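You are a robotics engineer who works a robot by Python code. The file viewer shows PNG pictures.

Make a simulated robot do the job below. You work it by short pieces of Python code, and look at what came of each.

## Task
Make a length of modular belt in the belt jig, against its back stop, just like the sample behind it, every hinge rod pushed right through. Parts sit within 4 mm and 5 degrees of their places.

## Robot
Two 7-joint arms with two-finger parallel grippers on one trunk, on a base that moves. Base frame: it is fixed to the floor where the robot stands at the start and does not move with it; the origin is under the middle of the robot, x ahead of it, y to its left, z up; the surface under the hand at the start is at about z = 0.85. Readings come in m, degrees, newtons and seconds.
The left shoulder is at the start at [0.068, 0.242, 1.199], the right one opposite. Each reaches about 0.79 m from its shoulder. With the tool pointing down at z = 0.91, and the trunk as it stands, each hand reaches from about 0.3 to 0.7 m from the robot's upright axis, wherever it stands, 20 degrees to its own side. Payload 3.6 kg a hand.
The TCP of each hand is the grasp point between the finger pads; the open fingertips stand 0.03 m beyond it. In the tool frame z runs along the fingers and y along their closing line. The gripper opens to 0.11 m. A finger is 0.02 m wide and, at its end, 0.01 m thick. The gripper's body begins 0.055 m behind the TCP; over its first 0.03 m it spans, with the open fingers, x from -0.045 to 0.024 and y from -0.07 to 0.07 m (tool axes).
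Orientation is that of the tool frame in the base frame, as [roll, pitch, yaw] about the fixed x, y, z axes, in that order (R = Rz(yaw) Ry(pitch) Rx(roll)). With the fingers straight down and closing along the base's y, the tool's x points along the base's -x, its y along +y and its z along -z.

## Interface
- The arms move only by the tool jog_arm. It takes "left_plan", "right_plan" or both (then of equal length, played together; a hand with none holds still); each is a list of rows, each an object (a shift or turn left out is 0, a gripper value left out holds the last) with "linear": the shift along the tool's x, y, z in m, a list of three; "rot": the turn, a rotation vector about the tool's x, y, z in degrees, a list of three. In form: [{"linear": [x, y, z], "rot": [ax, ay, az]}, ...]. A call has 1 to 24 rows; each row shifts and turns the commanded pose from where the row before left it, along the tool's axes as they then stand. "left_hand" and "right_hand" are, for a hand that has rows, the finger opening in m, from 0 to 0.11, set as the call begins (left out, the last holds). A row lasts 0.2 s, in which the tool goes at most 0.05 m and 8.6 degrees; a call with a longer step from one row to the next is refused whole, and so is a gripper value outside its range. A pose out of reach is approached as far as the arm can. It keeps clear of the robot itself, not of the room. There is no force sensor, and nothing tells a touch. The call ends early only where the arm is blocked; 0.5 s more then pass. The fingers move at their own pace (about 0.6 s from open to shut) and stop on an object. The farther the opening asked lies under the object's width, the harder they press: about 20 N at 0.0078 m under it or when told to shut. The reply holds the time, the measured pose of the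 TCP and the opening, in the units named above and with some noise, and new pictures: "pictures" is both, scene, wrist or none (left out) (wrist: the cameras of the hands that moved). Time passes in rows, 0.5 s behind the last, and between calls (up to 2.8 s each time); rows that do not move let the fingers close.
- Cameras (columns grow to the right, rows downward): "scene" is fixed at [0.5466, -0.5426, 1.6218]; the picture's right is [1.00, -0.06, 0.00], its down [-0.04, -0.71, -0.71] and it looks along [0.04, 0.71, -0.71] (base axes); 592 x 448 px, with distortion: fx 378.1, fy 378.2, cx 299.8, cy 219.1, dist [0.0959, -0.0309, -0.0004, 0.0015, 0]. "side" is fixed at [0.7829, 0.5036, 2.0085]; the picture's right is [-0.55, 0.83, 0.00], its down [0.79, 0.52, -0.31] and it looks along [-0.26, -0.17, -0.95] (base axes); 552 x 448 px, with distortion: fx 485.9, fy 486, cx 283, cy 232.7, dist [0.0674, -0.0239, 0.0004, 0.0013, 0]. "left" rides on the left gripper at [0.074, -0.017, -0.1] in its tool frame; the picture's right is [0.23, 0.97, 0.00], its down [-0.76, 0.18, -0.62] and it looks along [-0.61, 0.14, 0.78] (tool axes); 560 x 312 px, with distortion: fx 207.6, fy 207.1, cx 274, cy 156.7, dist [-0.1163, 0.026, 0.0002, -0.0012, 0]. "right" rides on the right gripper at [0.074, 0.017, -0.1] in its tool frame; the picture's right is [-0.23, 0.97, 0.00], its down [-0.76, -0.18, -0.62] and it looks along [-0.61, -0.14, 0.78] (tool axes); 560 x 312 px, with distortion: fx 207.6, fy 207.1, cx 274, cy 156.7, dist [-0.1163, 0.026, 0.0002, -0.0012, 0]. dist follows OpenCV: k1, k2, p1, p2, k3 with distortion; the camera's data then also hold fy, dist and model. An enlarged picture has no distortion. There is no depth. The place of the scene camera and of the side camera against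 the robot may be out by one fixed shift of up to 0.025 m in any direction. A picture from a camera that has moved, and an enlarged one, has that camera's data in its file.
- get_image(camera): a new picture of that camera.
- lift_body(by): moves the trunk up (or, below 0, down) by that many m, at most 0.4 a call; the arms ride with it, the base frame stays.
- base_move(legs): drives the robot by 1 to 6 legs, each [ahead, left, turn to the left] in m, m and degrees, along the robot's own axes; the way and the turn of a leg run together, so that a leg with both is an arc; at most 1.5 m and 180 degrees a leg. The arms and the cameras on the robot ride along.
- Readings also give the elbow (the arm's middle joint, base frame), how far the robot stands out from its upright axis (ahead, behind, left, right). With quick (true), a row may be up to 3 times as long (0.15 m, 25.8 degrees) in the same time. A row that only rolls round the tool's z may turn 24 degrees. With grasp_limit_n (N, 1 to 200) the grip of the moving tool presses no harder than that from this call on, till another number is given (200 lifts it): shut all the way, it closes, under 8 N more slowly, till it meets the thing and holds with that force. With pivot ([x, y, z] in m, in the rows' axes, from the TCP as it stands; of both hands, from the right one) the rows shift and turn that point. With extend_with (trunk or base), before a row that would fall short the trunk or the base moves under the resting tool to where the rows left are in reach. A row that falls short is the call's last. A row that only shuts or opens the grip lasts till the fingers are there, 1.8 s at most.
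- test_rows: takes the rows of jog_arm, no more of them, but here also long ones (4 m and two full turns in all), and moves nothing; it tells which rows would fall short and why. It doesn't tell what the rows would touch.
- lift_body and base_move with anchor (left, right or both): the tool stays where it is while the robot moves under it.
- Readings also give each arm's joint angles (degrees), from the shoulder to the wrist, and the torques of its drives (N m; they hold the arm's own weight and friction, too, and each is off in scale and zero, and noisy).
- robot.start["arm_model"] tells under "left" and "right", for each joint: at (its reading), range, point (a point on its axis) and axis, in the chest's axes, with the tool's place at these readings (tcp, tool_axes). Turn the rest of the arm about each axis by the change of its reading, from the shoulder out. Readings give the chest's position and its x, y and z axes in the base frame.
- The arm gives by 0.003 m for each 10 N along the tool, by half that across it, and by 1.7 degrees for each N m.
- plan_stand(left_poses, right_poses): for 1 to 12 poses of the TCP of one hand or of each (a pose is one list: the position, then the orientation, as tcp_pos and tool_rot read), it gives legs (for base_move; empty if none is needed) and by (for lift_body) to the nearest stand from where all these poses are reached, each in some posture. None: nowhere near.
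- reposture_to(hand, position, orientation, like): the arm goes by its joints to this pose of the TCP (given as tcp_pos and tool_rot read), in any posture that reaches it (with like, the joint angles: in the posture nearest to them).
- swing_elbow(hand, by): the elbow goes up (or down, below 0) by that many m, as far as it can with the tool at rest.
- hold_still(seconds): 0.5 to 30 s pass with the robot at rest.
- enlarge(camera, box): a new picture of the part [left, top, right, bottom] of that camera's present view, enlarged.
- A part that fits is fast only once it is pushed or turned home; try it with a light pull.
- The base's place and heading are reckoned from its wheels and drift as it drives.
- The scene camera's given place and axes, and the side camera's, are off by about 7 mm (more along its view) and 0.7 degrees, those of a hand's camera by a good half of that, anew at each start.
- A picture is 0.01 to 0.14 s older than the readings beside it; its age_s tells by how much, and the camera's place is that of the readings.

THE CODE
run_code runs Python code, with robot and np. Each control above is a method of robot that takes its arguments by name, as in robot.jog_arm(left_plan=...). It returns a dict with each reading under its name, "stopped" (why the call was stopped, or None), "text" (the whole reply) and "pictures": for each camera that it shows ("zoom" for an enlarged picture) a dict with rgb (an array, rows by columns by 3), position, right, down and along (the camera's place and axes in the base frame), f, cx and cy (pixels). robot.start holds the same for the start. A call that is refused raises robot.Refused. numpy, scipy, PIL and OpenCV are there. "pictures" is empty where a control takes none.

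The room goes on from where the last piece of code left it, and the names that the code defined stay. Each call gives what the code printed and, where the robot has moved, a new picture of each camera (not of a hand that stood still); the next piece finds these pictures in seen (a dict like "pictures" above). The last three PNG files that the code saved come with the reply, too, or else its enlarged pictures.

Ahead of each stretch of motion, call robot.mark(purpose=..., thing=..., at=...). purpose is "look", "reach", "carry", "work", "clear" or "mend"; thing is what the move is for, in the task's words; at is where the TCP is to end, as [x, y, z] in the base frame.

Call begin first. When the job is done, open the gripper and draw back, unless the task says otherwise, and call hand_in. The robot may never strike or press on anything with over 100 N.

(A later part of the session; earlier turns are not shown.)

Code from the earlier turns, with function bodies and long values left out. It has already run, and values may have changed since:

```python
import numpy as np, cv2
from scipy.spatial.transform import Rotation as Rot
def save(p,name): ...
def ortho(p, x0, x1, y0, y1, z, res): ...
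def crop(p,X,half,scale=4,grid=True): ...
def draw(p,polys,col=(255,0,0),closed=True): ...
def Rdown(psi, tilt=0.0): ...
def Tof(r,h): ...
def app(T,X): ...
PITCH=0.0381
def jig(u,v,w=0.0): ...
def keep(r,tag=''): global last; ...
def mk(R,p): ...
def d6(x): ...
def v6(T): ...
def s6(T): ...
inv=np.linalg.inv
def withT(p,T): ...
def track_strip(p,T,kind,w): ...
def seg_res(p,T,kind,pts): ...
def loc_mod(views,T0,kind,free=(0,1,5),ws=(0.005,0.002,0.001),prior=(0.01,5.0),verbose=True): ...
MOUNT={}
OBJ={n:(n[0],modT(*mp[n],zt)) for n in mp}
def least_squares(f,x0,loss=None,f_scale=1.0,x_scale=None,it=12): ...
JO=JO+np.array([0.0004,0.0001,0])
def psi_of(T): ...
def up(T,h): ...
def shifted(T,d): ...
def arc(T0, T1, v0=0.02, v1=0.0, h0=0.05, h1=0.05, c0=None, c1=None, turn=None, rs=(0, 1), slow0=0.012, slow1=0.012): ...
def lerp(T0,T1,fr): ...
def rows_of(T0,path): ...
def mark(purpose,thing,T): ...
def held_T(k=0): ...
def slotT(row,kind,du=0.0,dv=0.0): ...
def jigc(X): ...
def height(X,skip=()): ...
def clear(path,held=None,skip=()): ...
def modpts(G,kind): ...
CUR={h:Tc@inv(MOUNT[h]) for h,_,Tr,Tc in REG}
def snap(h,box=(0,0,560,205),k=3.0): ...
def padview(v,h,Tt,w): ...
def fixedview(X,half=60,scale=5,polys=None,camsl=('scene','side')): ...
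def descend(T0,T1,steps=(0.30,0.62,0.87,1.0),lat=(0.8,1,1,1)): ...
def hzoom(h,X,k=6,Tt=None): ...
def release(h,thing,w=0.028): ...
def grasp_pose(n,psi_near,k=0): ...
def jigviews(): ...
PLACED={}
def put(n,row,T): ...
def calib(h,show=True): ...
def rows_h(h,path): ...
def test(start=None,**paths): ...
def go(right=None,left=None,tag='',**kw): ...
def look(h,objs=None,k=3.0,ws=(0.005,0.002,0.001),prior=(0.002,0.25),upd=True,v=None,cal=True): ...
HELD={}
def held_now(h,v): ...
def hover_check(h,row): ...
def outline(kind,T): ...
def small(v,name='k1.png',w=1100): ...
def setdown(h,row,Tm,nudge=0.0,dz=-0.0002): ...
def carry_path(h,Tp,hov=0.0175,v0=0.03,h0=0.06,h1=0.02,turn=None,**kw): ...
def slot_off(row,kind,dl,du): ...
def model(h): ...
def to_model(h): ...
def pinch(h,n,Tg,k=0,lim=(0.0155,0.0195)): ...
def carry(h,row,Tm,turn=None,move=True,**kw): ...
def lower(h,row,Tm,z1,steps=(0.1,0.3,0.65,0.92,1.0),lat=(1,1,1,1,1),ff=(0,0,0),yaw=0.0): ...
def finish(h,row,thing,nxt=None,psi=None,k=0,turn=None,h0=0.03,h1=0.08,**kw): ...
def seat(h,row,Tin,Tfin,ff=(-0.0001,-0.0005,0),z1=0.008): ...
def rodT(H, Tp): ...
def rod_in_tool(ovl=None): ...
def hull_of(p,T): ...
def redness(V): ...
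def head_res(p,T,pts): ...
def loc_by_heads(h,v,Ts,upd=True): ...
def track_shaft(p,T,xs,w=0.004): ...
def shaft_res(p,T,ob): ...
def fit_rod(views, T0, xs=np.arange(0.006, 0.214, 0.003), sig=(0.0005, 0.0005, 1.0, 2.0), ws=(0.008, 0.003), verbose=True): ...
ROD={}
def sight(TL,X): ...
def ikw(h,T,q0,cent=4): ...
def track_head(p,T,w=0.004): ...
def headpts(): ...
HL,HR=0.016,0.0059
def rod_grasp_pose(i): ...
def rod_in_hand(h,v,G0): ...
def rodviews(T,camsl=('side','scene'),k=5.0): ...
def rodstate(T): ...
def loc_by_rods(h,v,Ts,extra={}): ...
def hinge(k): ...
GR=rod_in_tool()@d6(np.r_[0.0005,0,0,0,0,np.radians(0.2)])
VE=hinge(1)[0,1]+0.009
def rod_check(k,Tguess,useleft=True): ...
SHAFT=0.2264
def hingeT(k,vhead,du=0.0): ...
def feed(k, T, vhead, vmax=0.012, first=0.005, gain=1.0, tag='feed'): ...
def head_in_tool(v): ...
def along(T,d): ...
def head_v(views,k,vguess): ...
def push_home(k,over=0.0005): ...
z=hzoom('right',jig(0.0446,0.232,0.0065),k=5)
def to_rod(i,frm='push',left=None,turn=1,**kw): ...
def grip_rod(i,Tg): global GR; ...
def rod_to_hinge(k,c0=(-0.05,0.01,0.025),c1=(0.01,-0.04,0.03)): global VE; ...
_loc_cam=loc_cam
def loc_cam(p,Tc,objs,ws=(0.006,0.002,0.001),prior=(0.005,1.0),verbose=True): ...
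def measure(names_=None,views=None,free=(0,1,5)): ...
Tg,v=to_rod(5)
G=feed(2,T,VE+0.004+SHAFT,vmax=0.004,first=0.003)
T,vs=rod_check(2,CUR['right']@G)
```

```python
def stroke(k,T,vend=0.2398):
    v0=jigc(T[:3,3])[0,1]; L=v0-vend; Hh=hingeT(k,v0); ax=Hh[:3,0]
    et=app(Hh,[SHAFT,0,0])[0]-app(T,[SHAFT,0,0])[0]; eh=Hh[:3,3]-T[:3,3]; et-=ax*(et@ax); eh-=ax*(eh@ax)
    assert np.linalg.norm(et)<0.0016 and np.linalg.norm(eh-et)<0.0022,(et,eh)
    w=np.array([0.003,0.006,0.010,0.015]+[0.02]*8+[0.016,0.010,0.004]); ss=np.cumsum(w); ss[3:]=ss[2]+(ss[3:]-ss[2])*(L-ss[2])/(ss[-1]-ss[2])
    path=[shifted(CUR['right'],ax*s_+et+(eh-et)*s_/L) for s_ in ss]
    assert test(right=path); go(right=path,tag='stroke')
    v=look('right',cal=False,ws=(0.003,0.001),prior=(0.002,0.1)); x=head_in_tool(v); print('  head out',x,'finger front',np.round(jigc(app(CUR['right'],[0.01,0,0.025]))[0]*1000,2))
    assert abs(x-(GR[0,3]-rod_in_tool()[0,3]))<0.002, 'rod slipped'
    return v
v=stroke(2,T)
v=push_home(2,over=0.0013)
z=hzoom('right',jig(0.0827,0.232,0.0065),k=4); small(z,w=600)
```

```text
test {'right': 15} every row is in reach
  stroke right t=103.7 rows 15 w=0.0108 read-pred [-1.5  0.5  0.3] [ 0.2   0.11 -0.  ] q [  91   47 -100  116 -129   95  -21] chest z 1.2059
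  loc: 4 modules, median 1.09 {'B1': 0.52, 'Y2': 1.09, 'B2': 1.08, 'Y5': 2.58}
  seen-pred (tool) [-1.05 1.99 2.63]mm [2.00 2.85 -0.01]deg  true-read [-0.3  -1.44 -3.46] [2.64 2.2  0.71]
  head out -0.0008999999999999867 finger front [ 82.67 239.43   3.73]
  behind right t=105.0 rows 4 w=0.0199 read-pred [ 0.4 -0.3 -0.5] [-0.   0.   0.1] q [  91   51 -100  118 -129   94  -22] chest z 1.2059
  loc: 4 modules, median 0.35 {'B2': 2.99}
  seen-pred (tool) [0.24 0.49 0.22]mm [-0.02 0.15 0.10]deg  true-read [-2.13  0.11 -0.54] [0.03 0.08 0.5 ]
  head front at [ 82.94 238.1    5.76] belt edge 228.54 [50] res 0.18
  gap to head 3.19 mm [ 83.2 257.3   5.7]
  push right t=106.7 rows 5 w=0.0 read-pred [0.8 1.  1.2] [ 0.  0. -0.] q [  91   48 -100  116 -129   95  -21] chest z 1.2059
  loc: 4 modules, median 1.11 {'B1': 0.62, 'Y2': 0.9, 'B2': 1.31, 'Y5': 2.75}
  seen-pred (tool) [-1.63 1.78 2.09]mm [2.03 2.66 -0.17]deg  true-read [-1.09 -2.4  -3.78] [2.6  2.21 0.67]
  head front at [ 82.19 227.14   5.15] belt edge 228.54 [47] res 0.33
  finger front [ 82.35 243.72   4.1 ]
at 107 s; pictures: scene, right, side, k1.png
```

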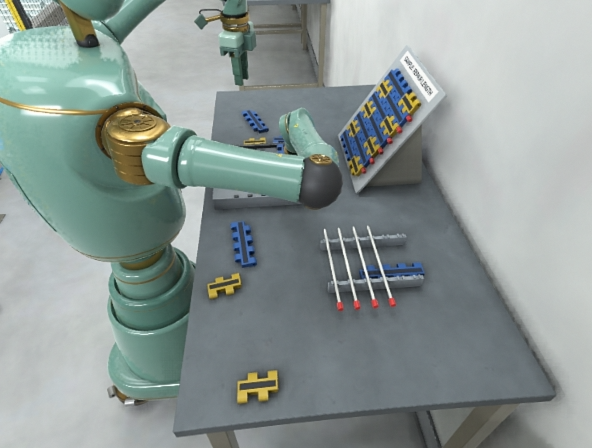

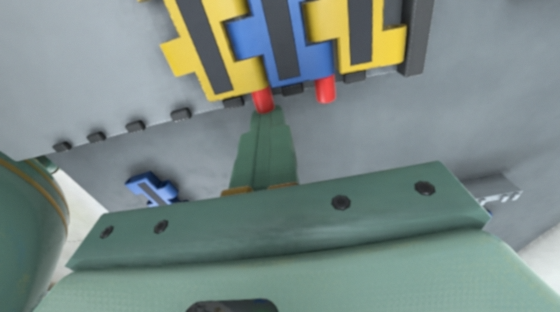

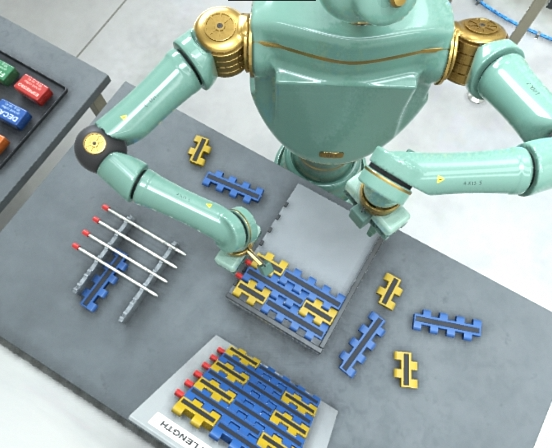

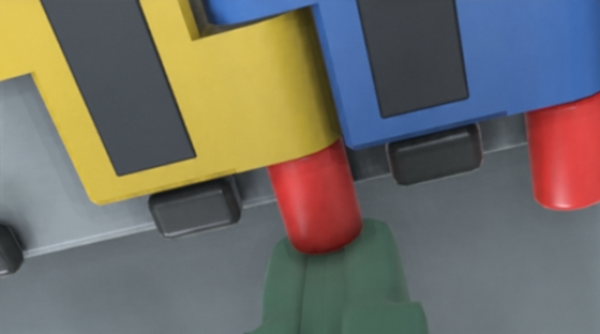

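```python
def _loc_cam(p,Tc,objs,ws=(0.006,0.002,0.001),prior=(0.005,1.0),verbose=False,give=0.00012):
    # each module may lie a little off its recorded place; the prior is on the tool, and is not robustified
    T=Tc.copy(); h=p.get('cam','right'); Mo=MOUNT[h] if h in MOUNT else np.eye(4); Tt=Tc@inv(Mo); x=np.zeros(6); dm={n:np.zeros(3) for n in objs}
    mt=lambda n,d:objs[n][1]@d6(np.r_[d[0],d[1],0,0,0,d[2]])
    for w in ws:
        q=withT(p,Tt@d6(x)@Mo); ob={n:track_strip(q,mt(n,dm[n]),k,w) for n,(k,To) in objs.items()}; ob={n:o for n,o in ob.items() if len(o)>=12}; ns=list(ob)
        y=np.r_[x,np.concatenate([dm[n] for n in ns]) if ns else []]
        sg=np.r_[[prior[0]]*3,[np.radians(prior[1])]*3,np.concatenate([np.array([1,1,15.0])*(give if n in PLACED else 0.00005) for n in ns]) if ns else []]
        for it in range(5):
            J=[];R=[]
            for i,n in enumerate(ns):
                fn=lambda z:seg_res(withT(p,Tt@d6(z[:6])@Mo),mt(n,z[6:]),objs[n][0],ob[n]); z=np.r_[y[:6],y[6+3*i:9+3*i]]; r=fn(z)
                Jn=np.array([(fn(z+1e-6*e)-r)/1e-6 for e in np.eye(9)]).T; wt=np.sqrt(1/(1+(r/(0.7*max(1,4/(it+1))))**2)**0.5)*0.6
                Jf=np.zeros((len(r),len(y))); Jf[:,:6]=Jn[:,:6]; Jf[:,6+3*i:9+3*i]=Jn[:,6:]; J.append(Jf*wt[:,None]); R.append(r*wt)
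            J.append(np.diag(1/sg)); R.append(y/sg); J=np.vstack(J); R=np.concatenate(R); y=y-np.linalg.solve(J.T@J,J.T@R)
        x=y[:6]
        for i,n in enumerate(ns): dm[n]=y[6+3*i:9+3*i]
    return Tt@d6(x)@Mo
vs=measure(); CUR['right']=model('right'); v=look('right',v=v,cal=False,ws=(0.003,0.001),prior=(0.002,0.2)); head_v([v],2,0.228); head_v([v],1,0.228); head_v(vs,1,0.228)
small(ortho(vs[0],0.50,0.68,0.24,0.54,JO[2]+0.0135,0.0003),w=900)
```

```text
B4 r1 (0.37 0.10 0.04deg); Y2 r1 (1.37 0.02 0.00deg); Y1 r2 (1.11 0.38 -0.29deg); B2 r2 (1.38 0.53 -0.11deg); B3 r3 (1.20 0.39 0.18deg); Y5 r3 (2.16 0.57 0.39deg)
  loc: 4 modules, median 0.13 {}
  seen-pred (tool) [0.41 0.86 0.24]mm [0.03 0.02 0.13]deg  true-read [-2.61 -0.67 -1.75] [-0.11  0.13  0.48]
  head front at [ 82.73 226.45   6.23] belt edge 226.68 [46] res 0.22
  head front at [ 44.79 228.15   6.36] belt edge 227.63 [45] res 0.25
  head front at [ 44.64 228.36   6.57] belt edge 227.63 [39] res 0.14
at 107 s; pictures: k1.png
```

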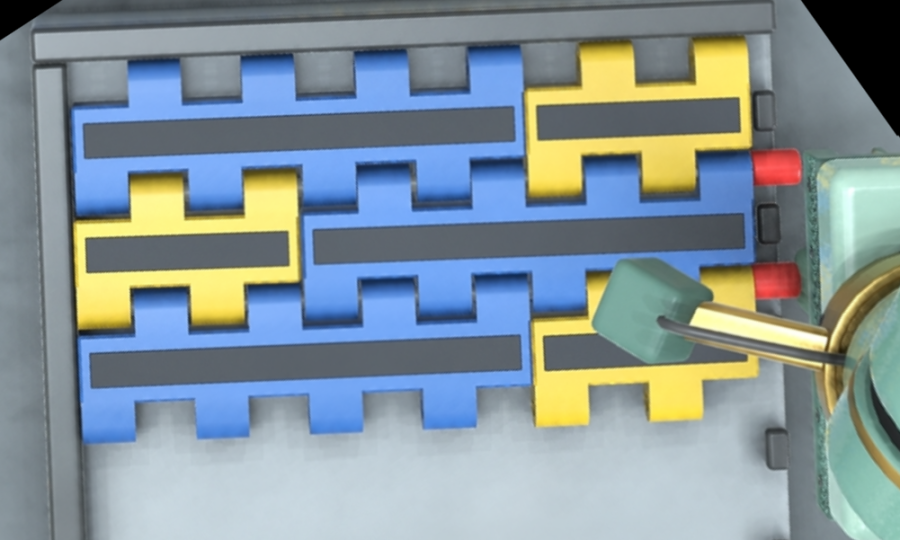

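```python
to_model('right')
T1=shifted(CUR['right'],[-0.01,-0.045,0.055])
path=arc(CUR['right'],T1,v0=0,c0=[0.001,-0.02,0.008],c1=[0.004,0.008,-0.02])
mark('clear','hinge rod 2',T1); go(right=path,right_hand=0.028,tag='clear')
Tb={h:Tof(last,h) for h in CUR}
robot.mark(purpose='reach',thing='blue and yellow belt modules for row 4',at=[0.414,0.115,0.881])
r=keep(robot.base_move(legs=[[-0.0245,-0.0547,-18.5]]),'base2'); STAND=2
print(r['stopped'],last['robot x, y, heading'],last['chest position'],last['time'])
for h in CUR:
    Tr=Tof(last,h); CUR[h]=mk(Rot.from_euler('z',0.45,degrees=True).as_matrix()@Tr[:3,:3],Tr[:3,3]+[-0.0025,0,-0.001])
    v=look(h,ws=(0.008,0.005,0.002,0.001),prior=(0.005,0.5)); calib(h,False); print(h,np.round(CUR[h][:3,3],3),round(psi_of(CUR[h]),1))
vs=measure()
```

```text
clear right t=108.0 rows 4 w=0.0282 read-pred [-1.6 -0.8  1. ] [0.1 0.  0. ] q [  98   58  -98  126 -125  101  -25] chest z 1.2059
None [0.1194, 0.166, 12.1] [0.1648, 0.175, 1.2045] 109.7
  loc: 2 modules, median 0.10 {}
  seen-pred (tool) [-1.07 0.73 -0.52]mm [0.06 0.01 0.21]deg  true-read [-2.09 -1.23 -0.48] [0.03 0.06 0.24]
right [0.547 0.012 0.976] -106.0
  loc: 11 modules, median 0.13 {}
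  seen-pred (tool) [-1.64 0.54 -0.91]mm [0.04 -0.17 0.33]deg  true-read [-0.87 -0.57 -0.1 ] [-0.13 -0.11  0.12]
left [0.504 0.294 1.16 ] -38.0
   B4 r1 (0.39 0.10 0.05deg); Y2 r1 (1.43 0.01 0.01deg); Y1 r2 (1.11 0.39 -0.33deg); B2 r2 (1.38 0.53 -0.12deg); B3 r3 (1.20 0.40 0.18deg); Y5 r3 (2.10 0.56 0.46deg)
at 110 s; pictures: scene, right, left, side, 938_zoom.png, 939_zoom.png, 940_zoom.png
```

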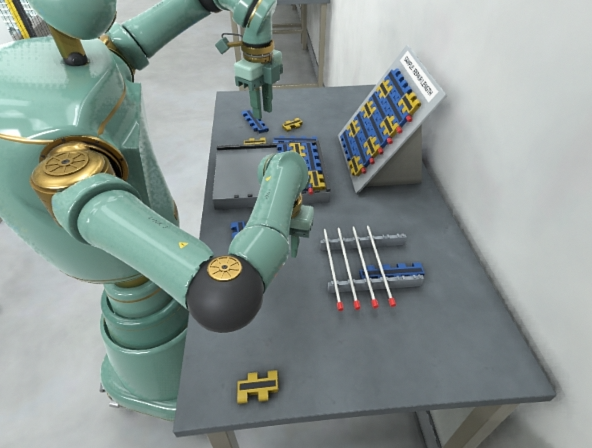

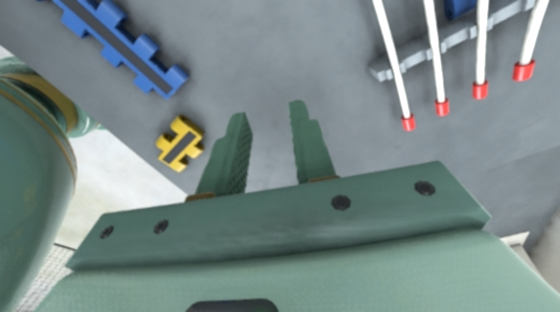

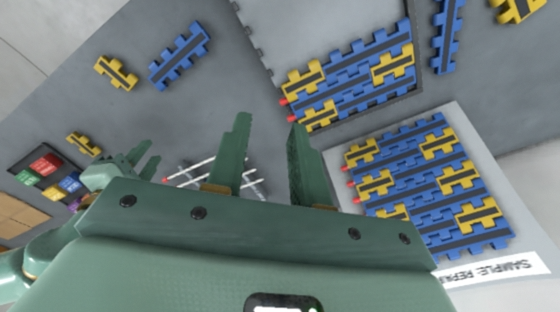

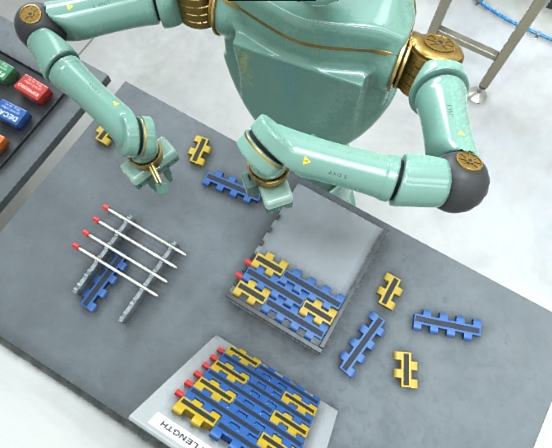

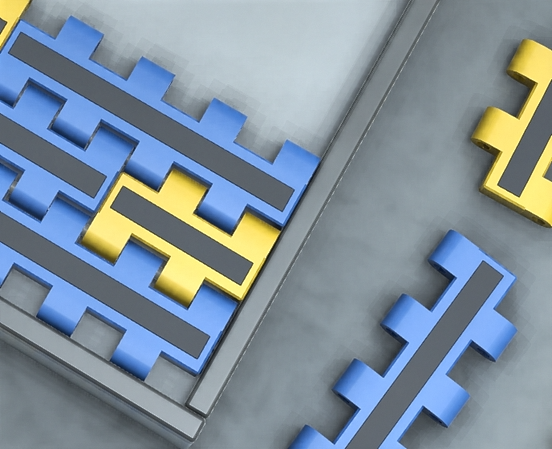

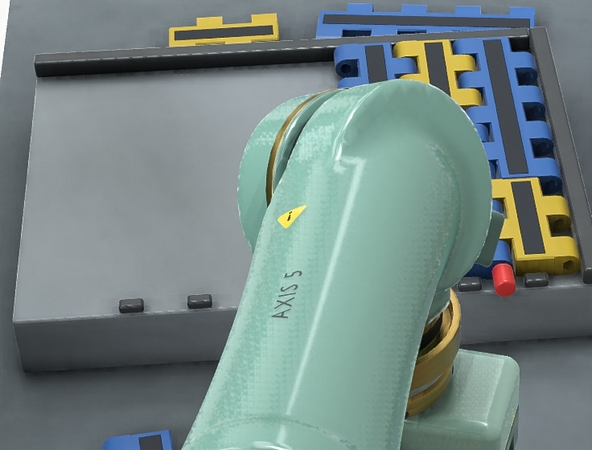

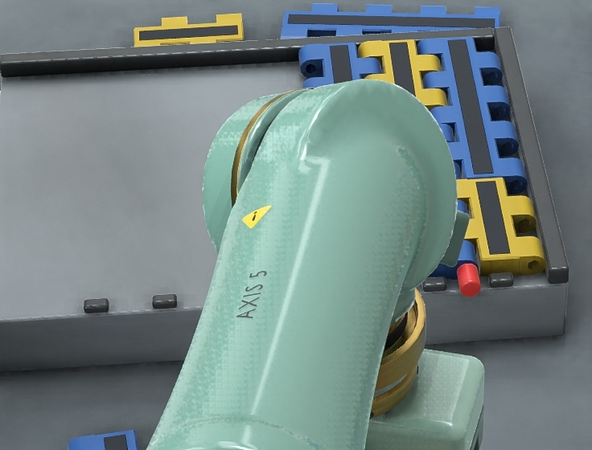

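```python
def pad(paths):
    n=max(len(p) for p in paths.values()); return {h:list(p)+[p[-1]]*(n-len(p)) for h,p in paths.items()}
def apart(P):
    print('  hands apart',[round(float(np.linalg.norm((a[:3,3]-b[:3,3])[:2])),2) for a,b in zip(P['left'],P['right'])])
TG={}
for h in CUR: to_model(h)
TG['right']=grasp_pose('B1',-171); TG['left']=grasp_pose('Y7',-62)
P=pad({'right':arc(CUR['right'],up(TG['right'],0.024),v0=0,c0=[-0.02,0.04,0.0],c1=[0.01,0,0.04],turn=-1),
   'left':arc(CUR['left'],up(TG['left'],0.026),v0=0,c0=[0.02,0.15,-0.02],c1=[-0.01,-0.03,0.10],turn=-1)})
ok=test(**P); [clear(p) for p in P.values()]; apart(P); assert ok
mark('reach','blue and yellow belt modules for row 4',TG['right']); go(**P,tag='reach')
vv={}
for h in P: vv[h]=look(h); print('  to grasp',s6(inv(CUR[h])@TG[h]))
small(padview(vv['left'],'left',CUR['left'],0.028),w=900)
```

```text
test {'right': 13, 'left': 13} every row is in reach
  clearance mm [95, 94, 90, 85, 65, 58, 50, 39, 28, 18, 12, 12, 12]
  clearance mm [225, 219, 208, 192, 173, 152, 129, 143, 114, 82, 50, 27, 14]
  hands apart [0.29, 0.3, 0.33, 0.36, 0.39, 0.42, 0.46, 0.49, 0.53, 0.56, 0.59, 0.6, 0.61]
  reach right t=113.3 rows 13 w=0.0282 read-pred [-0.5  1.3 -0.7] [-0.06  0.2   0.08] q [  75   35  -94  137 -152  113   69] chest z 1.2053
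  reach left t=113.3 rows 13 w=0.0278 read-pred [ 3.1 -0.2 -2.3] [-0.1   0.25 -0.01] q [  77   42  -69   53  107 -104  -32] chest z 1.2053
  loc: 2 modules, median 0.08 {}
  seen-pred (tool) [0.19 -1.42 0.76]mm [-0.12 -0.07 -0.16]deg  true-read [-1.56 -0.49 -0.56] [ 0.1  -0.12  0.32]
  to grasp [-0.16 1.37 23.24]mm [0.12 0.07 0.16]deg
  loc: 4 modules, median 0.09 {}
  seen-pred (tool) [-0.96 2.43 0.86]mm [0.23 0.10 0.09]deg  true-read [-1.73 -0.43  0.64] [-0.06 -0.11  0.05]
  to grasp [0.92 -2.33 25.15]mm [-0.23 -0.10 -0.09]deg
at 113 s; pictures: scene, right, left, side, k1.png
```

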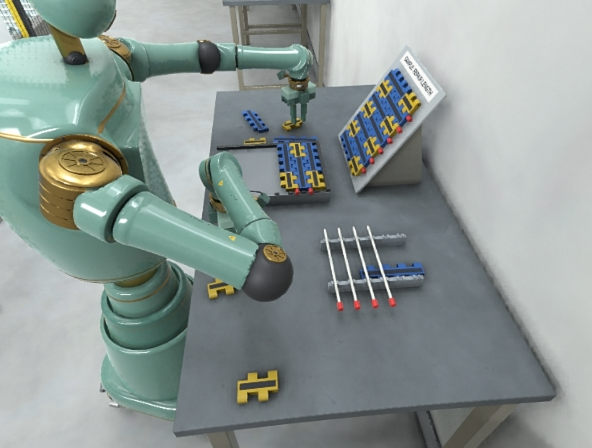

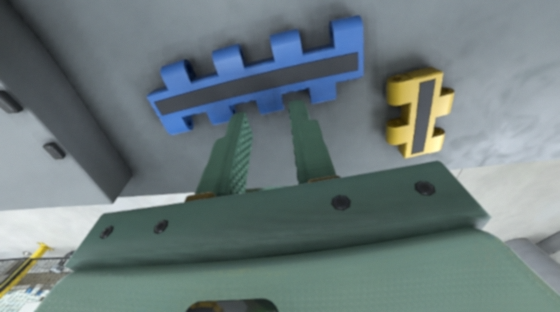

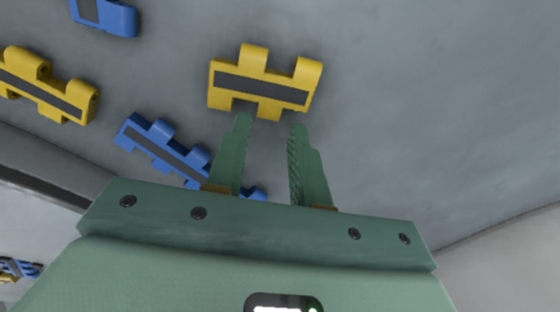

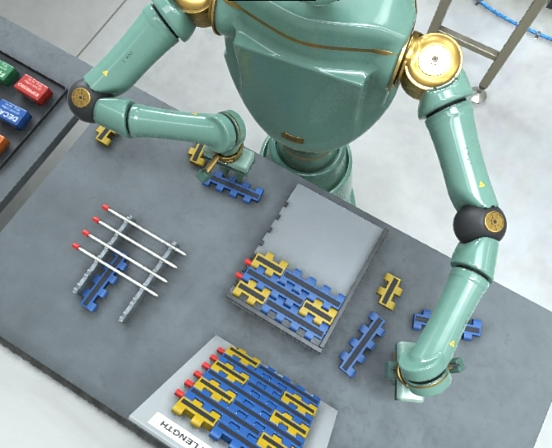

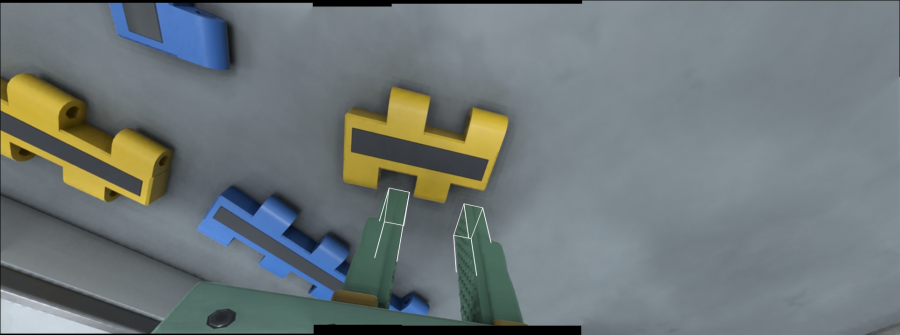

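```python
def pinch2(D):
    P={}
    for h,(n,Tg) in D.items():
        calib(h,False); CUR[h]=mk(model(h)[:3,:3],CUR[h][:3,3]); d=v6(inv(CUR[h])@Tg); assert np.abs(d[:2]).max()<0.008 and 0.014<d[2]<0.04, d
        P[h]=descend(CUR[h],Tg,steps=(0.3,0.68,0.92,1.0),lat=(0.9,1,1,1))
    go(**P,tag='down'); r=go(**{h:[CUR[h]] for h in D},**{h+'_hand':0.0 for h in D},tag='close')
    for h,(n,Tg) in D.items():
        assert 0.0155<r[h+'_width']<0.0195
        v=snap(h,box=(90,0,470,150)); G=loc_mod([withT(v,MOUNT[h])],held_T(0),n[0],free=range(6),prior=(0.005,1.0)); assert np.abs(v6(inv(held_T(0))@G)[:3]).max()<0.0025
        HELD[h]=dict(n=n,k=0,G0=G); del OBJ[n]; held_now(h,v)
def held_now(h,v):
    H=HELD[h]; G=loc_mod([withT(v,MOUNT[h])],H['G0'],H['n'][0],free=range(6),ws=(0.003,0.001),prior=(0.005,1.0),verbose=False)
    e=v6(inv(H['G0'])@G)
    if np.abs(e[:3]).max()>0.0003 or np.abs(np.degrees(e[3:])).max()>0.3: print('  MOVED IN GRIP',s6(d6(e)))
    r0=v6(inv(held_T(H['k']))@H['G0'])[3]; H['G']=G@d6(np.r_[0,0,0,-r0,0,0]); return H['G']
pinch2({'right':('B1',TG['right']),'left':('Y7',TG['left'])})
Tm=slot_off(4,'B',0.00165,0.0015)
v=carry('right',4,Tm,v0=0.012,c0=[0.05,-0.01,0.11],c1=[0.0,-0.05,0.035]); small(v,w=700)
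```

```text
down right t=115.2 rows 4 w=0.0282 read-pred [-0.1 -1.2  0. ] [-0.06  0.    0.03] q [  72   35  -96  136 -155  110   69] chest z 1.2054
  down left t=115.2 rows 4 w=0.0278 read-pred [-1.2 -1.2  2.9] [-0.17 -0.05 -0.25] q [  74   41  -69   52  104 -101  -34] chest z 1.2054
  close right t=115.7 rows 1 w=0.0173 read-pred [0.5 0.2 0.5] [-0.02  0.1   0.  ] q [  72   35  -96  136 -155  110   69] chest z 1.2053
  close left t=115.7 rows 1 w=0.0173 read-pred [-0.4  0.6 -1.1] [ 0.01 -0.45  0.2 ] q [  74   42  -69   52  104 -100  -34] chest z 1.2053
  mod: [[72, 72, 14, 14]] [0.04] shift [0.10 -1.26 -0.19]mm [0.69 0.03 0.17]deg
  mod: [[33, 33, 14, 14]] [0.04] shift [0.11 -0.32 0.08]mm [0.04 -0.10 0.16]deg
  test {'right': 13} every row is in reach
  clearance mm [12, 34, 63, 84, 40, 41, 35, 26, 16, 7, 5, 4, 3]
  carry right t=118.4 rows 13 w=0.0172 read-pred [-1.   0.4  0.7] [-0.05 -0.29  0.16] q [  84   -6  -88   82 -140  112   60] chest z 1.2053
  loc: 6 modules, median 0.12 {'Y1': 0.45}
  seen-pred (tool) [-1.32 -0.02 0.78]mm [-0.15 0.10 -0.22]deg  true-read [-1.67 -0.95 -1.07] [ 0.15 -0.09  0.22]
  module vs aim [0.10 1.30 16.72]mm [-0.03 0.17 0.22]deg
at 118 s; pictures: scene, right, left, side, k1.png
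```

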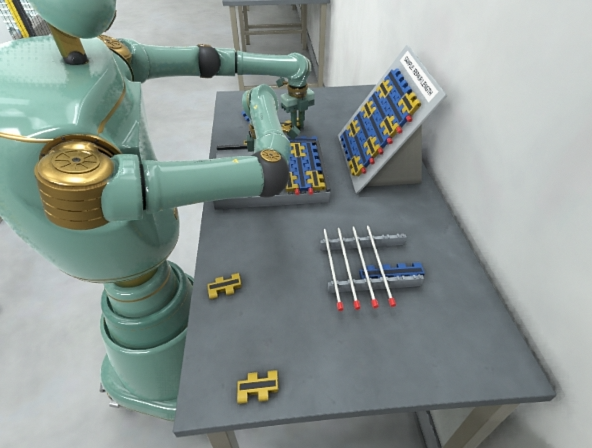

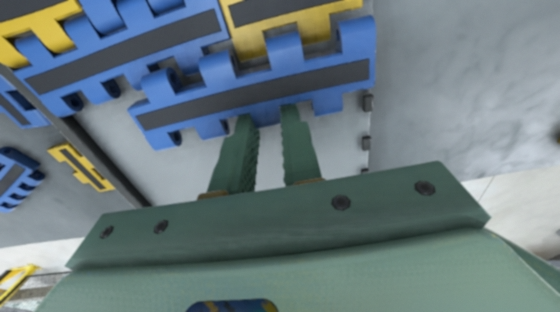

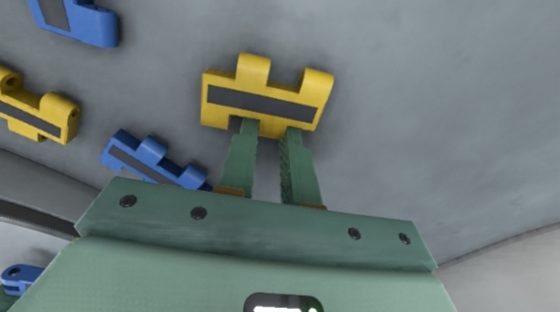

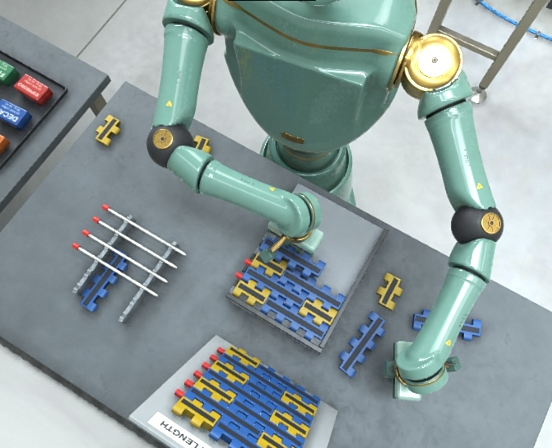

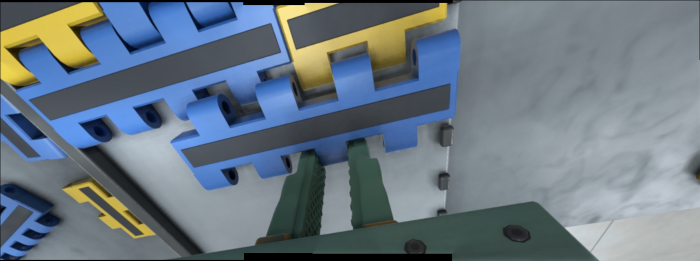

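```python
v=seat('right',4,Tm,slot_off(4,'B',0.0003,0.0002),ff=(0.0,0.0002,0))
put('B1',4,CUR['right']@HELD['right']['G']); measure(['B3','Y5'],views=[v]); small(v,w=700)
```

```text
correction [1.08 0.08 8.72]mm [-0.00 -0.00 -0.00]deg
  lower right t=119.5 rows 3 w=0.0172 read-pred [-0.4 -0.5 -0.7] [-0.1  0.1 -0.1] q [  83   -6  -89   81 -141  111   60] chest z 1.2053
  loc: 6 modules, median 0.12 {'Y1': 0.57}
  seen-pred (tool) [0.00 0.33 0.27]mm [-0.05 -0.04 0.03]deg  true-read [-1.25 -0.73 -0.66] [ 0.21 -0.15  0.28]
  module vs aim [-0.36 0.21 7.70]mm [0.02 0.21 0.18]deg vs slot [1.29 1.71 7.70]mm [0.02 0.21 0.18]deg
  correction [1.50 0.97 7.90]mm [-0.00 0.00 -0.00]deg
  home right t=120.3 rows 3 w=0.0172 read-pred [-0.3  0.3  0.7] [ 0.11 -0.2   0.1 ] q [  82   -5  -89   80 -141  110   60] chest z 1.2054
  loc: 6 modules, median 0.28 {'Y1': 1.18, 'Y5': 0.91}
  seen-pred (tool) [0.16 -0.23 -0.29]mm [-0.00 0.01 -0.02]deg  true-read [-0.75 -0.83 -1.07] [0.1  0.03 0.21]
  module vs slot [0.55 0.03 0.11]mm [-0.01 0.23 0.21]deg
   B3 r3 (1.27 0.45 0.16deg); Y5 r3 (2.05 0.45 0.38deg)
at 120 s; pictures: scene, right, side, k1.png
```

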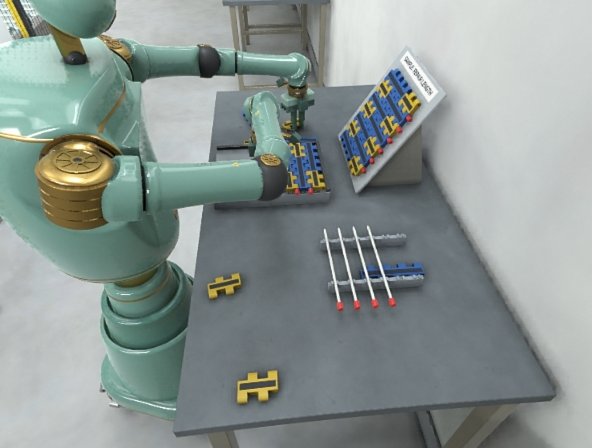

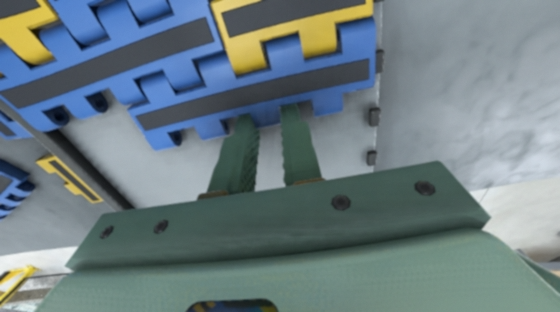

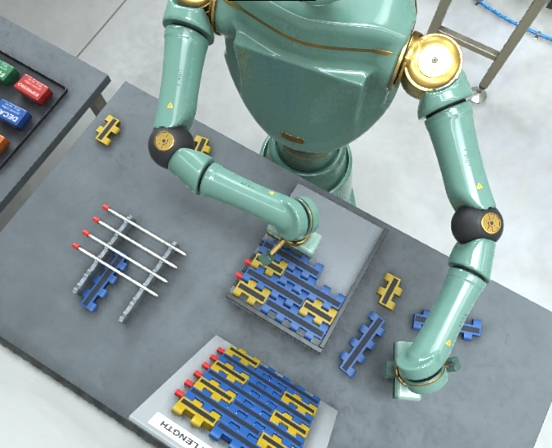

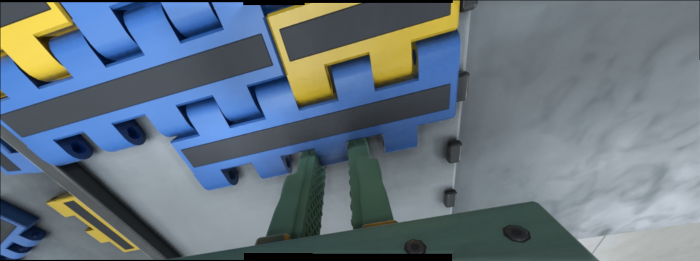

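```python
def swap(hout,thing,out_path,hin,row,Tm,**kw):
    # one hand leaves the jig, the other comes in with its module
    pin=carry(hin,row,Tm,move=False,**kw); n=max(len(pin),len(out_path))
    P=pad({hout:out_path,hin:pin}); apart(P); assert test(**P)
    assert min(np.linalg.norm((a[:3,3]-b[:3,3])[:2]) for a,b in zip(P['left'],P['right']))>0.22
    if thing: release(hout,thing)
    mark('carry',('blue' if HELD[hin]['n'][0]=='B' else 'yellow')+f' belt module to row {row} of the jig',up(pin[-1],-0.0175)); go(**P,tag='swap')
    v=look(hin); G=held_now(hin,v); print('  module vs aim',s6(inv(Tm)@CUR[hin]@G)); return v
to_model('right'); TG['right']=grasp_pose('Y4',-88)
po=arc(CUR['right'],up(TG['right'],0.024),v0=0.018,c0=[0.02,-0.05,0.04],c1=[0.02,0.05,0.08],turn=1); clear(po)
Tm=slot_off(4,'Y',0.0005,0.0015)
v=swap('right','blue belt module in row 4',po,'left',4,Tm,v0=0.02,c0=[-0.01,-0.02,0.09],c1=[0.0,0.04,0.035],turn=-1)
vs=measure(); small(v,w=700)
```

```text
clearance mm [2, 14, 23, 82, 85, 87, 88, 87, 86, 83, 78, 72, 62, 36, 22, 12]
  test {'left': 21} every row is in reach
  clearance mm [13, 32, 49, 63, 72, 67, 71, 74, 76, 78, 78, 37, 35, 32, 27, 21, 15, 7, 5, 4, 3]
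  hands apart [0.36, 0.37, 0.4, 0.43, 0.46, 0.49, 0.52, 0.55, 0.59, 0.62, 0.65, 0.68, 0.71, 0.73, 0.74, 0.74, 0.73, 0.72, 0.72, 0.72, 0.72]
  test {'right': 21, 'left': 21} every row is in reach
  open right t=121.0 rows 1 w=0.0284 read-pred [-0.1 -0.3 -0.2] [-0. -0.  0.] q [  82   -5  -89   81 -141  110   60] chest z 1.2053
  swap right t=125.3 rows 21 w=0.0284 read-pred [-2.2 -0.5 -1.2] [-0.19  0.29 -0.15] q [  86  105 -101  122 -123   82  -86] chest z 1.1984
  swap left t=125.3 rows 21 w=0.0174 read-pred [ 2.  -0.   0.3] [ 0.01  0.33 -0.17] q [  69   48  -68  116  115 -122  -85] chest z 1.1984
  loc: 7 modules, median 0.19 {'B2': 0.76}
  seen-pred (tool) [-2.58 1.09 0.19]mm [-0.08 0.12 0.20]deg  true-read [-2.41 -1.32 -1.18] [ 0.03 -0.12  0.1 ]
  module vs aim [-1.18 2.50 17.36]mm [-0.19 -0.06 -0.23]deg
   B4 r1 (0.40 0.10 0.05deg); Y2 r1 (1.43 0.01 0.01deg); Y1 r2 (1.13 0.39 -0.33deg); B2 r2 (1.42 0.53 -0.12deg); B3 r3 (1.23 0.38 0.17deg); Y5 r3 (2.04 0.31 0.28deg); B1 r4 (0.51 -0.04 0.18deg)
at 125 s; pictures: scene, right, left, side, k1.png
```

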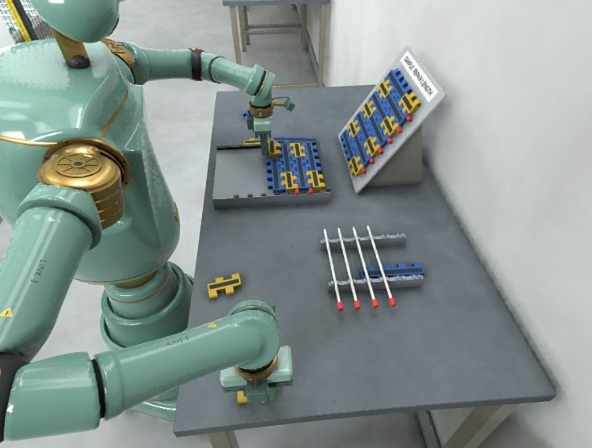

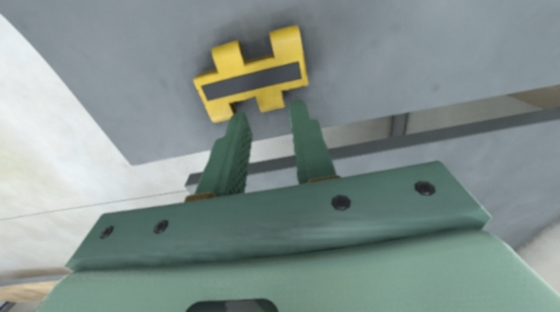

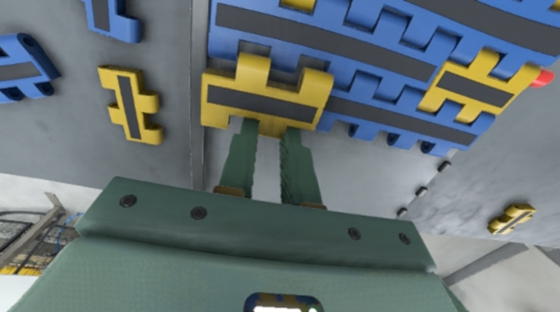

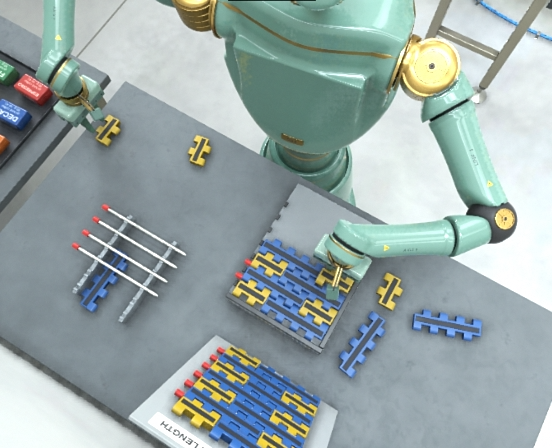

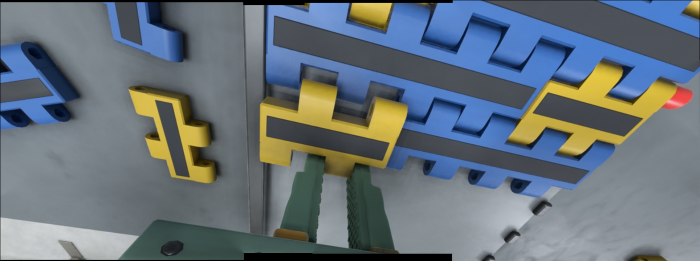

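```python
e,v=lower('left',4,Tm,0.0147,steps=(0.5,0.9,1.0),lat=(0.8,1,1))
assert abs(e[0])<0.0012
v=seat('left',4,Tm,slot_off(4,'Y',0.0004,0.0002),ff=(0.0,0.0,0)); small(v,w=700)
```

```text
correction [2.49 -1.20 2.67]mm [0.00 -0.00 -0.00]deg
  lower left t=126.0 rows 3 w=0.0174 read-pred [-0.6  0.6 -0.3] [-0.  -0.   0.1] q [  68   48  -67  116  114 -121  -86] chest z 1.1984
  loc: 7 modules, median 0.21 {}
  seen-pred (tool) [0.24 -0.93 0.01]mm [0.01 -0.01 -0.06]deg  true-read [-1.55 -1.   -0.85] [ 0.03 -0.12  0.06]
  module vs aim [0.96 -0.23 14.67]mm [-0.20 -0.07 -0.17]deg vs slot [1.46 1.27 14.67]mm [-0.20 -0.07 -0.17]deg
  correction [-0.24 0.95 6.68]mm [0.00 -0.00 0.00]deg
  lower left t=127.1 rows 3 w=0.0174 read-pred [-0.3 -0.3  0.9] [ 0.  -0.  -0.1] q [  68   48  -67  115  113 -120  -87] chest z 1.1984
  loc: 7 modules, median 0.14 {}
  seen-pred (tool) [-0.68 0.63 0.07]mm [-0.01 0.01 0.02]deg  true-read [-1.9  -1.32 -1.8 ] [ 0.02 -0.13  0.13]
  module vs aim [-0.64 0.67 7.93]mm [-0.21 -0.07 -0.20]deg vs slot [-0.14 2.17 7.93]mm [-0.21 -0.07 -0.20]deg
  correction [1.95 -0.57 8.14]mm [-0.00 -0.00 0.00]deg
  home left t=127.9 rows 3 w=0.0174 read-pred [ 0.1 -1.5 -0.5] [ 0.  -0.   0.1] q [  66   47  -67  114  111 -120  -88] chest z 1.1985
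  loc: 7 modules, median 0.18 {}
  seen-pred (tool) [0.03 -0.02 -0.39]mm [0.01 0.00 -0.07]deg  true-read [-1.92  0.22 -0.94] [ 0.03 -0.13  0.1 ]
  module vs slot [0.44 0.18 0.21]mm [-0.22 -0.08 -0.13]deg
at 128 s; pictures: scene, left, side, k1.png
```

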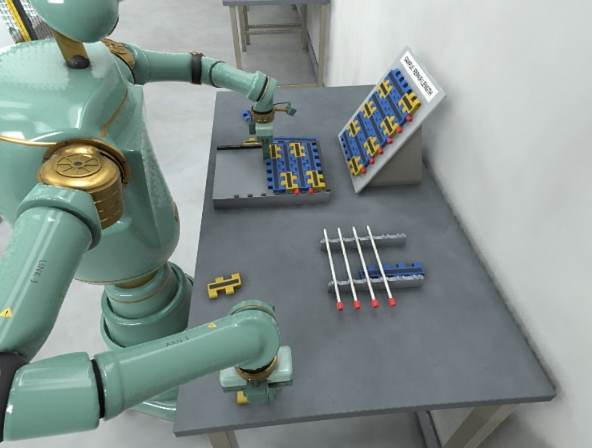

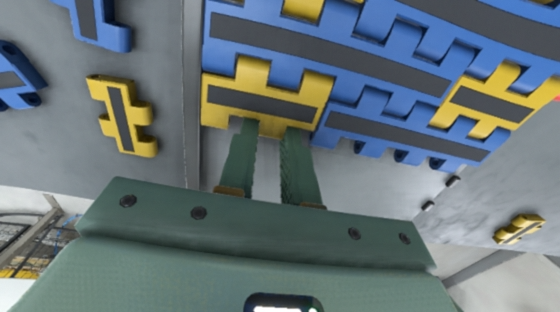

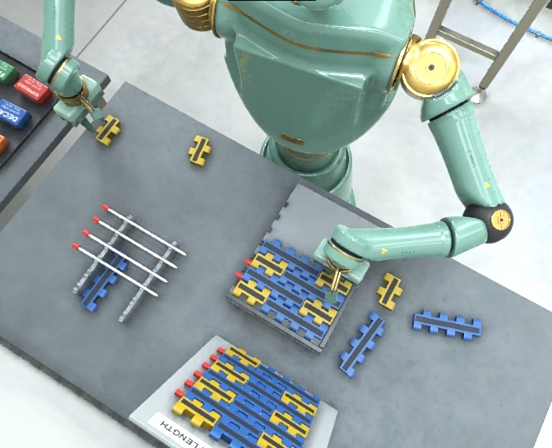

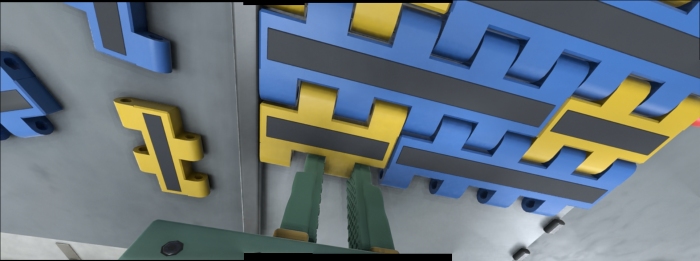

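```python
put('Y7',4,CUR['left']@HELD['left']['G'])
CUR['right']=model('right'); v=look('right',prior=(0.002,0.15)); print('  to grasp',s6(inv(CUR['right'])@TG['right']))
mark('reach','yellow belt module',TG['right']); pinch2({'right':('Y4',TG['right'])})
to_model('left'); TG['left']=grasp_pose('B5',-95)
po=arc(CUR['left'],up(TG['left'],0.024),v0=0.018,h0=0.04,h1=0.09,turn=1); clear(po)
Tm=slot_off(5,'Y',0.0003,0.0013)
v=swap('left','yellow belt module in row 4',po,'right',5,Tm,v0=0.015,c0=[0.04,0.05,0.10],c1=[0.04,-0.08,0.035],turn=-1)
small(v,w=600)
```

```text
loc: 1 modules, median 0.04 {}
  seen-pred (tool) [-1.72 -2.18 0.11]mm [0.00 -0.01 0.00]deg  true-read [-2.13 -2.02 -0.81] [ 0.2  -0.19  0.28]
  to grasp [1.73 2.18 23.89]mm [-0.00 0.01 -0.00]deg
  down right t=129.0 rows 4 w=0.0284 read-pred [ 0.4  0.1 -0.4] [-0.    0.01 -0.16] q [  84  102 -104  120 -123   77  -82] chest z 1.1984
  close right t=129.7 rows 1 w=0.0173 read-pred [0.4 0.6 0.2] [ 0.  -0.   0.1] q [  84  102 -104  120 -123   77  -82] chest z 1.1984
  mod: [[33, 33, 14, 14]] [0.04] shift [0.17 0.57 -0.03]mm [-0.01 0.09 0.38]deg
  clearance mm [1, 14, 24, 31, 36, 37, 37, 34, 27, 56, 41, 24, 12]
  test {'right': 19} every row is in reach
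  clearance mm [13, 33, 53, 68, 78, 84, 89, 91, 92, 92, 90, 87, 28, 22, 15, 7, 5, 4, 3]
  hands apart [0.72, 0.71, 0.68, 0.65, 0.62, 0.59, 0.56, 0.52, 0.49, 0.46, 0.43, 0.39, 0.35, 0.32, 0.3, 0.3, 0.3, 0.3, 0.3]
  test {'left': 19, 'right': 19} every row is in reach
  open left t=130.2 rows 1 w=0.0281 read-pred [ 0.3  0.1 -0.5] [-0.   0.1  0. ] q [  66   47  -67  114  111 -120  -88] chest z 1.1984
  swap right t=134.2 rows 19 w=0.0173 read-pred [-0.6  0.   3.5] [ 0.18 -0.13  0.13] q [  84    1  -88   98 -142  115   68] chest z 1.198
  swap left t=134.2 rows 19 w=0.0281 read-pred [ 0.6  2.  -0. ] [-0.01 -0.1  -0.  ] q [  75   43  -72   78  108 -108  -40] chest z 1.198
  loc: 4 modules, median 0.17 {}
  seen-pred (tool) [-0.08 -0.32 -0.78]mm [-0.01 0.02 -0.02]deg  true-read [-1.99 -0.53 -0.64] [ 0.2  -0.12  0.26]
  module vs aim [0.34 -0.05 18.26]mm [-0.15 0.14 -0.00]deg
at 134 s; pictures: scene, right, left, side, k1.png
```

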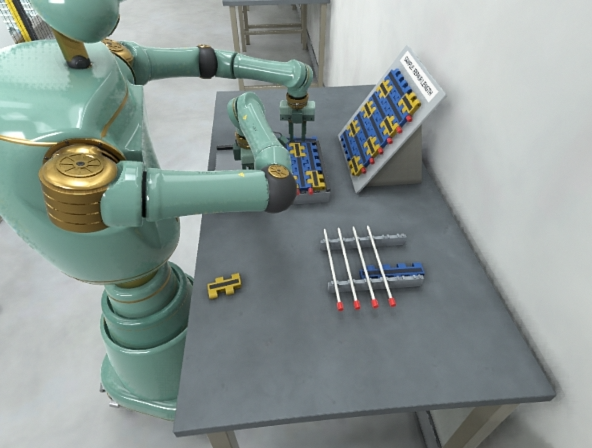

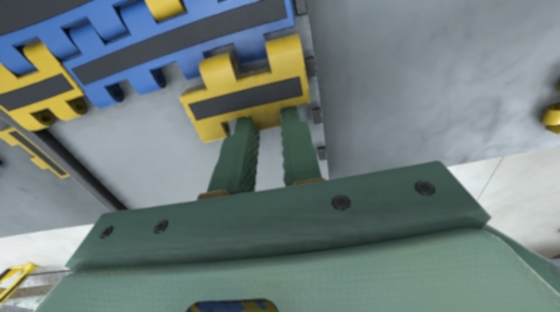

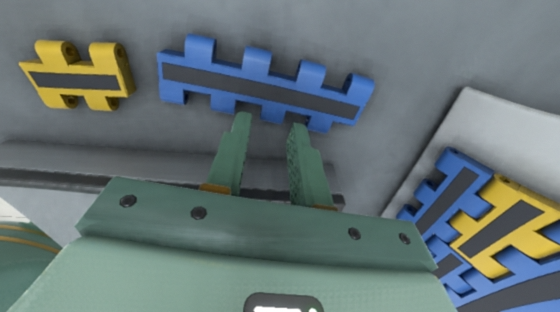

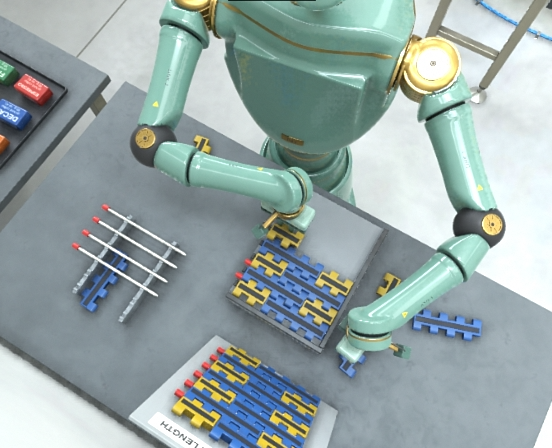

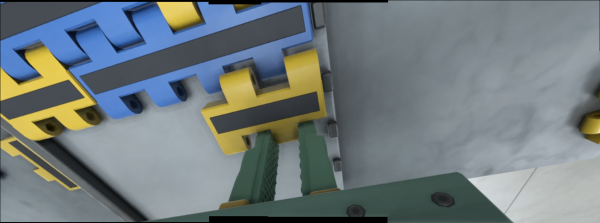

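```python
v=seat('right',5,Tm,slot_off(5,'Y',0.0,0.0),ff=(0.0,0.0,0))
put('Y4',5,CUR['right']@HELD['right']['G'])
CUR['left']=model('left'); v=look('left',prior=(0.002,0.2)); print('  to grasp',s6(inv(CUR['left'])@TG['left']))
mark('reach','blue belt module',TG['left']); pinch2({'left':('B5',TG['left'])})
to_model('right'); TG['right']=rod_grasp_pose(4)
po=arc(CUR['right'],up(TG['right'],0.022),v0=0.018,c0=[0.02,-0.04,0.04],c1=[-0.02,0.03,0.06],turn=1); clear(po)
Tm=slot_off(5,'B',0.0003,0.0014)
v=swap('right','yellow belt module in row 5',po,'left',5,Tm,v0=0.03,c0=[0.0,0.0,0.08],c1=[0.0,0.02,0.03],turn=-1)
small(v,w=600)
```

```text
correction [-0.05 0.33 10.26]mm [-0.00 0.00 0.00]deg
  lower right t=135.3 rows 3 w=0.0173 read-pred [-0.2  0.8 -1. ] [-0.1  0.1  0. ] q [  82    1  -89   98 -143  114   69] chest z 1.198
  loc: 4 modules, median 0.10 {}
  seen-pred (tool) [-0.09 -0.24 0.76]mm [-0.01 -0.00 -0.02]deg  true-read [-1.83 -1.03 -0.36] [ 0.28 -0.21  0.28]
  module vs aim [0.24 0.10 7.22]mm [-0.14 0.14 0.01]deg vs slot [0.54 1.40 7.22]mm [-0.14 0.14 0.01]deg
  correction [1.40 0.53 7.42]mm [-0.00 -0.00 0.00]deg
  home right t=136.1 rows 3 w=0.0173 read-pred [ 0.2 -1.2  2.3] [ 0.1 -0.1 -0. ] q [  82    1  -89   97 -143  113   68] chest z 1.198
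  loc: 4 modules, median 0.13 {'B3': 0.47}
  seen-pred (tool) [-0.10 0.12 -0.22]mm [0.01 0.03 -0.03]deg  true-read [-2.1   0.07 -2.45] [ 0.19 -0.15  0.32]
  module vs slot [-0.10 0.09 0.05]mm [-0.19 0.12 0.04]deg
  loc: 2 modules, median 0.11 {}
  seen-pred (tool) [0.08 -0.33 0.35]mm [0.14 0.02 -0.00]deg  true-read [-2.79 -1.18 -0.75] [0.13 0.13 0.11]
  to grasp [-0.08 0.39 23.65]mm [-0.14 -0.02 0.00]deg
  down left t=137.2 rows 4 w=0.0281 read-pred [-1.6 -0.9 -0. ] [0.02 0.14 0.  ] q [  73   42  -72   76  105 -105  -43] chest z 1.198
  close left t=137.8 rows 1 w=0.0172 read-pred [ 0.2 -0.8 -0.4] [0. 0. 0.] q [  73   42  -72   76  105 -105  -42] chest z 1.198
  mod: [[72, 72, 14, 14]] [0.05] shift [0.06 -0.33 -0.17]mm [0.74 0.12 0.08]deg
  clearance mm [0, 13, 22, 82, 87, 90, 91, 52, 51, 48, 44, 37, 27, 17, 10]
  test {'left': 17} every row is in reach
  clearance mm [12, 37, 58, 19, 28, 33, 36, 37, 36, 33, 28, 22, 15, 7, 4, 3, 3]
  hands apart [0.3, 0.31, 0.31, 0.32, 0.34, 0.36, 0.38, 0.41, 0.44, 0.48, 0.51, 0.55, 0.58, 0.59, 0.6, 0.6, 0.6]
  test {'right': 17, 'left': 17} every row is in reach
  open right t=138.5 rows 1 w=0.0281 read-pred [-0.  -0.5  0. ] [-0.   0.1  0. ] q [  82    2  -89   97 -143  113   69] chest z 1.198
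  swap right t=142.6 rows 17 w=0.0281 read-pred [-0.7  1.4 -1.1] [ 0.23  0.04 -0.18] q [  96   44 -103   62 -112   92  -90] chest z 1.198
  swap left t=142.6 rows 17 w=0.0173 read-pred [ 0.2  2.5 -1.7] [0.24 0.07 0.34] q [  71   47  -72  125  115 -121  -74] chest z 1.198
  loc: 7 modules, median 0.23 {}
  seen-pred (tool) [-0.61 -0.50 0.56]mm [0.07 -0.26 -0.30]deg  true-read [-2.27 -1.83  0.71] [-0.13  0.05  0.06]
  module vs aim [0.65 0.73 16.85]mm [0.18 0.04 0.29]deg
at 143 s; pictures: scene, right, left, side, k1.png
```

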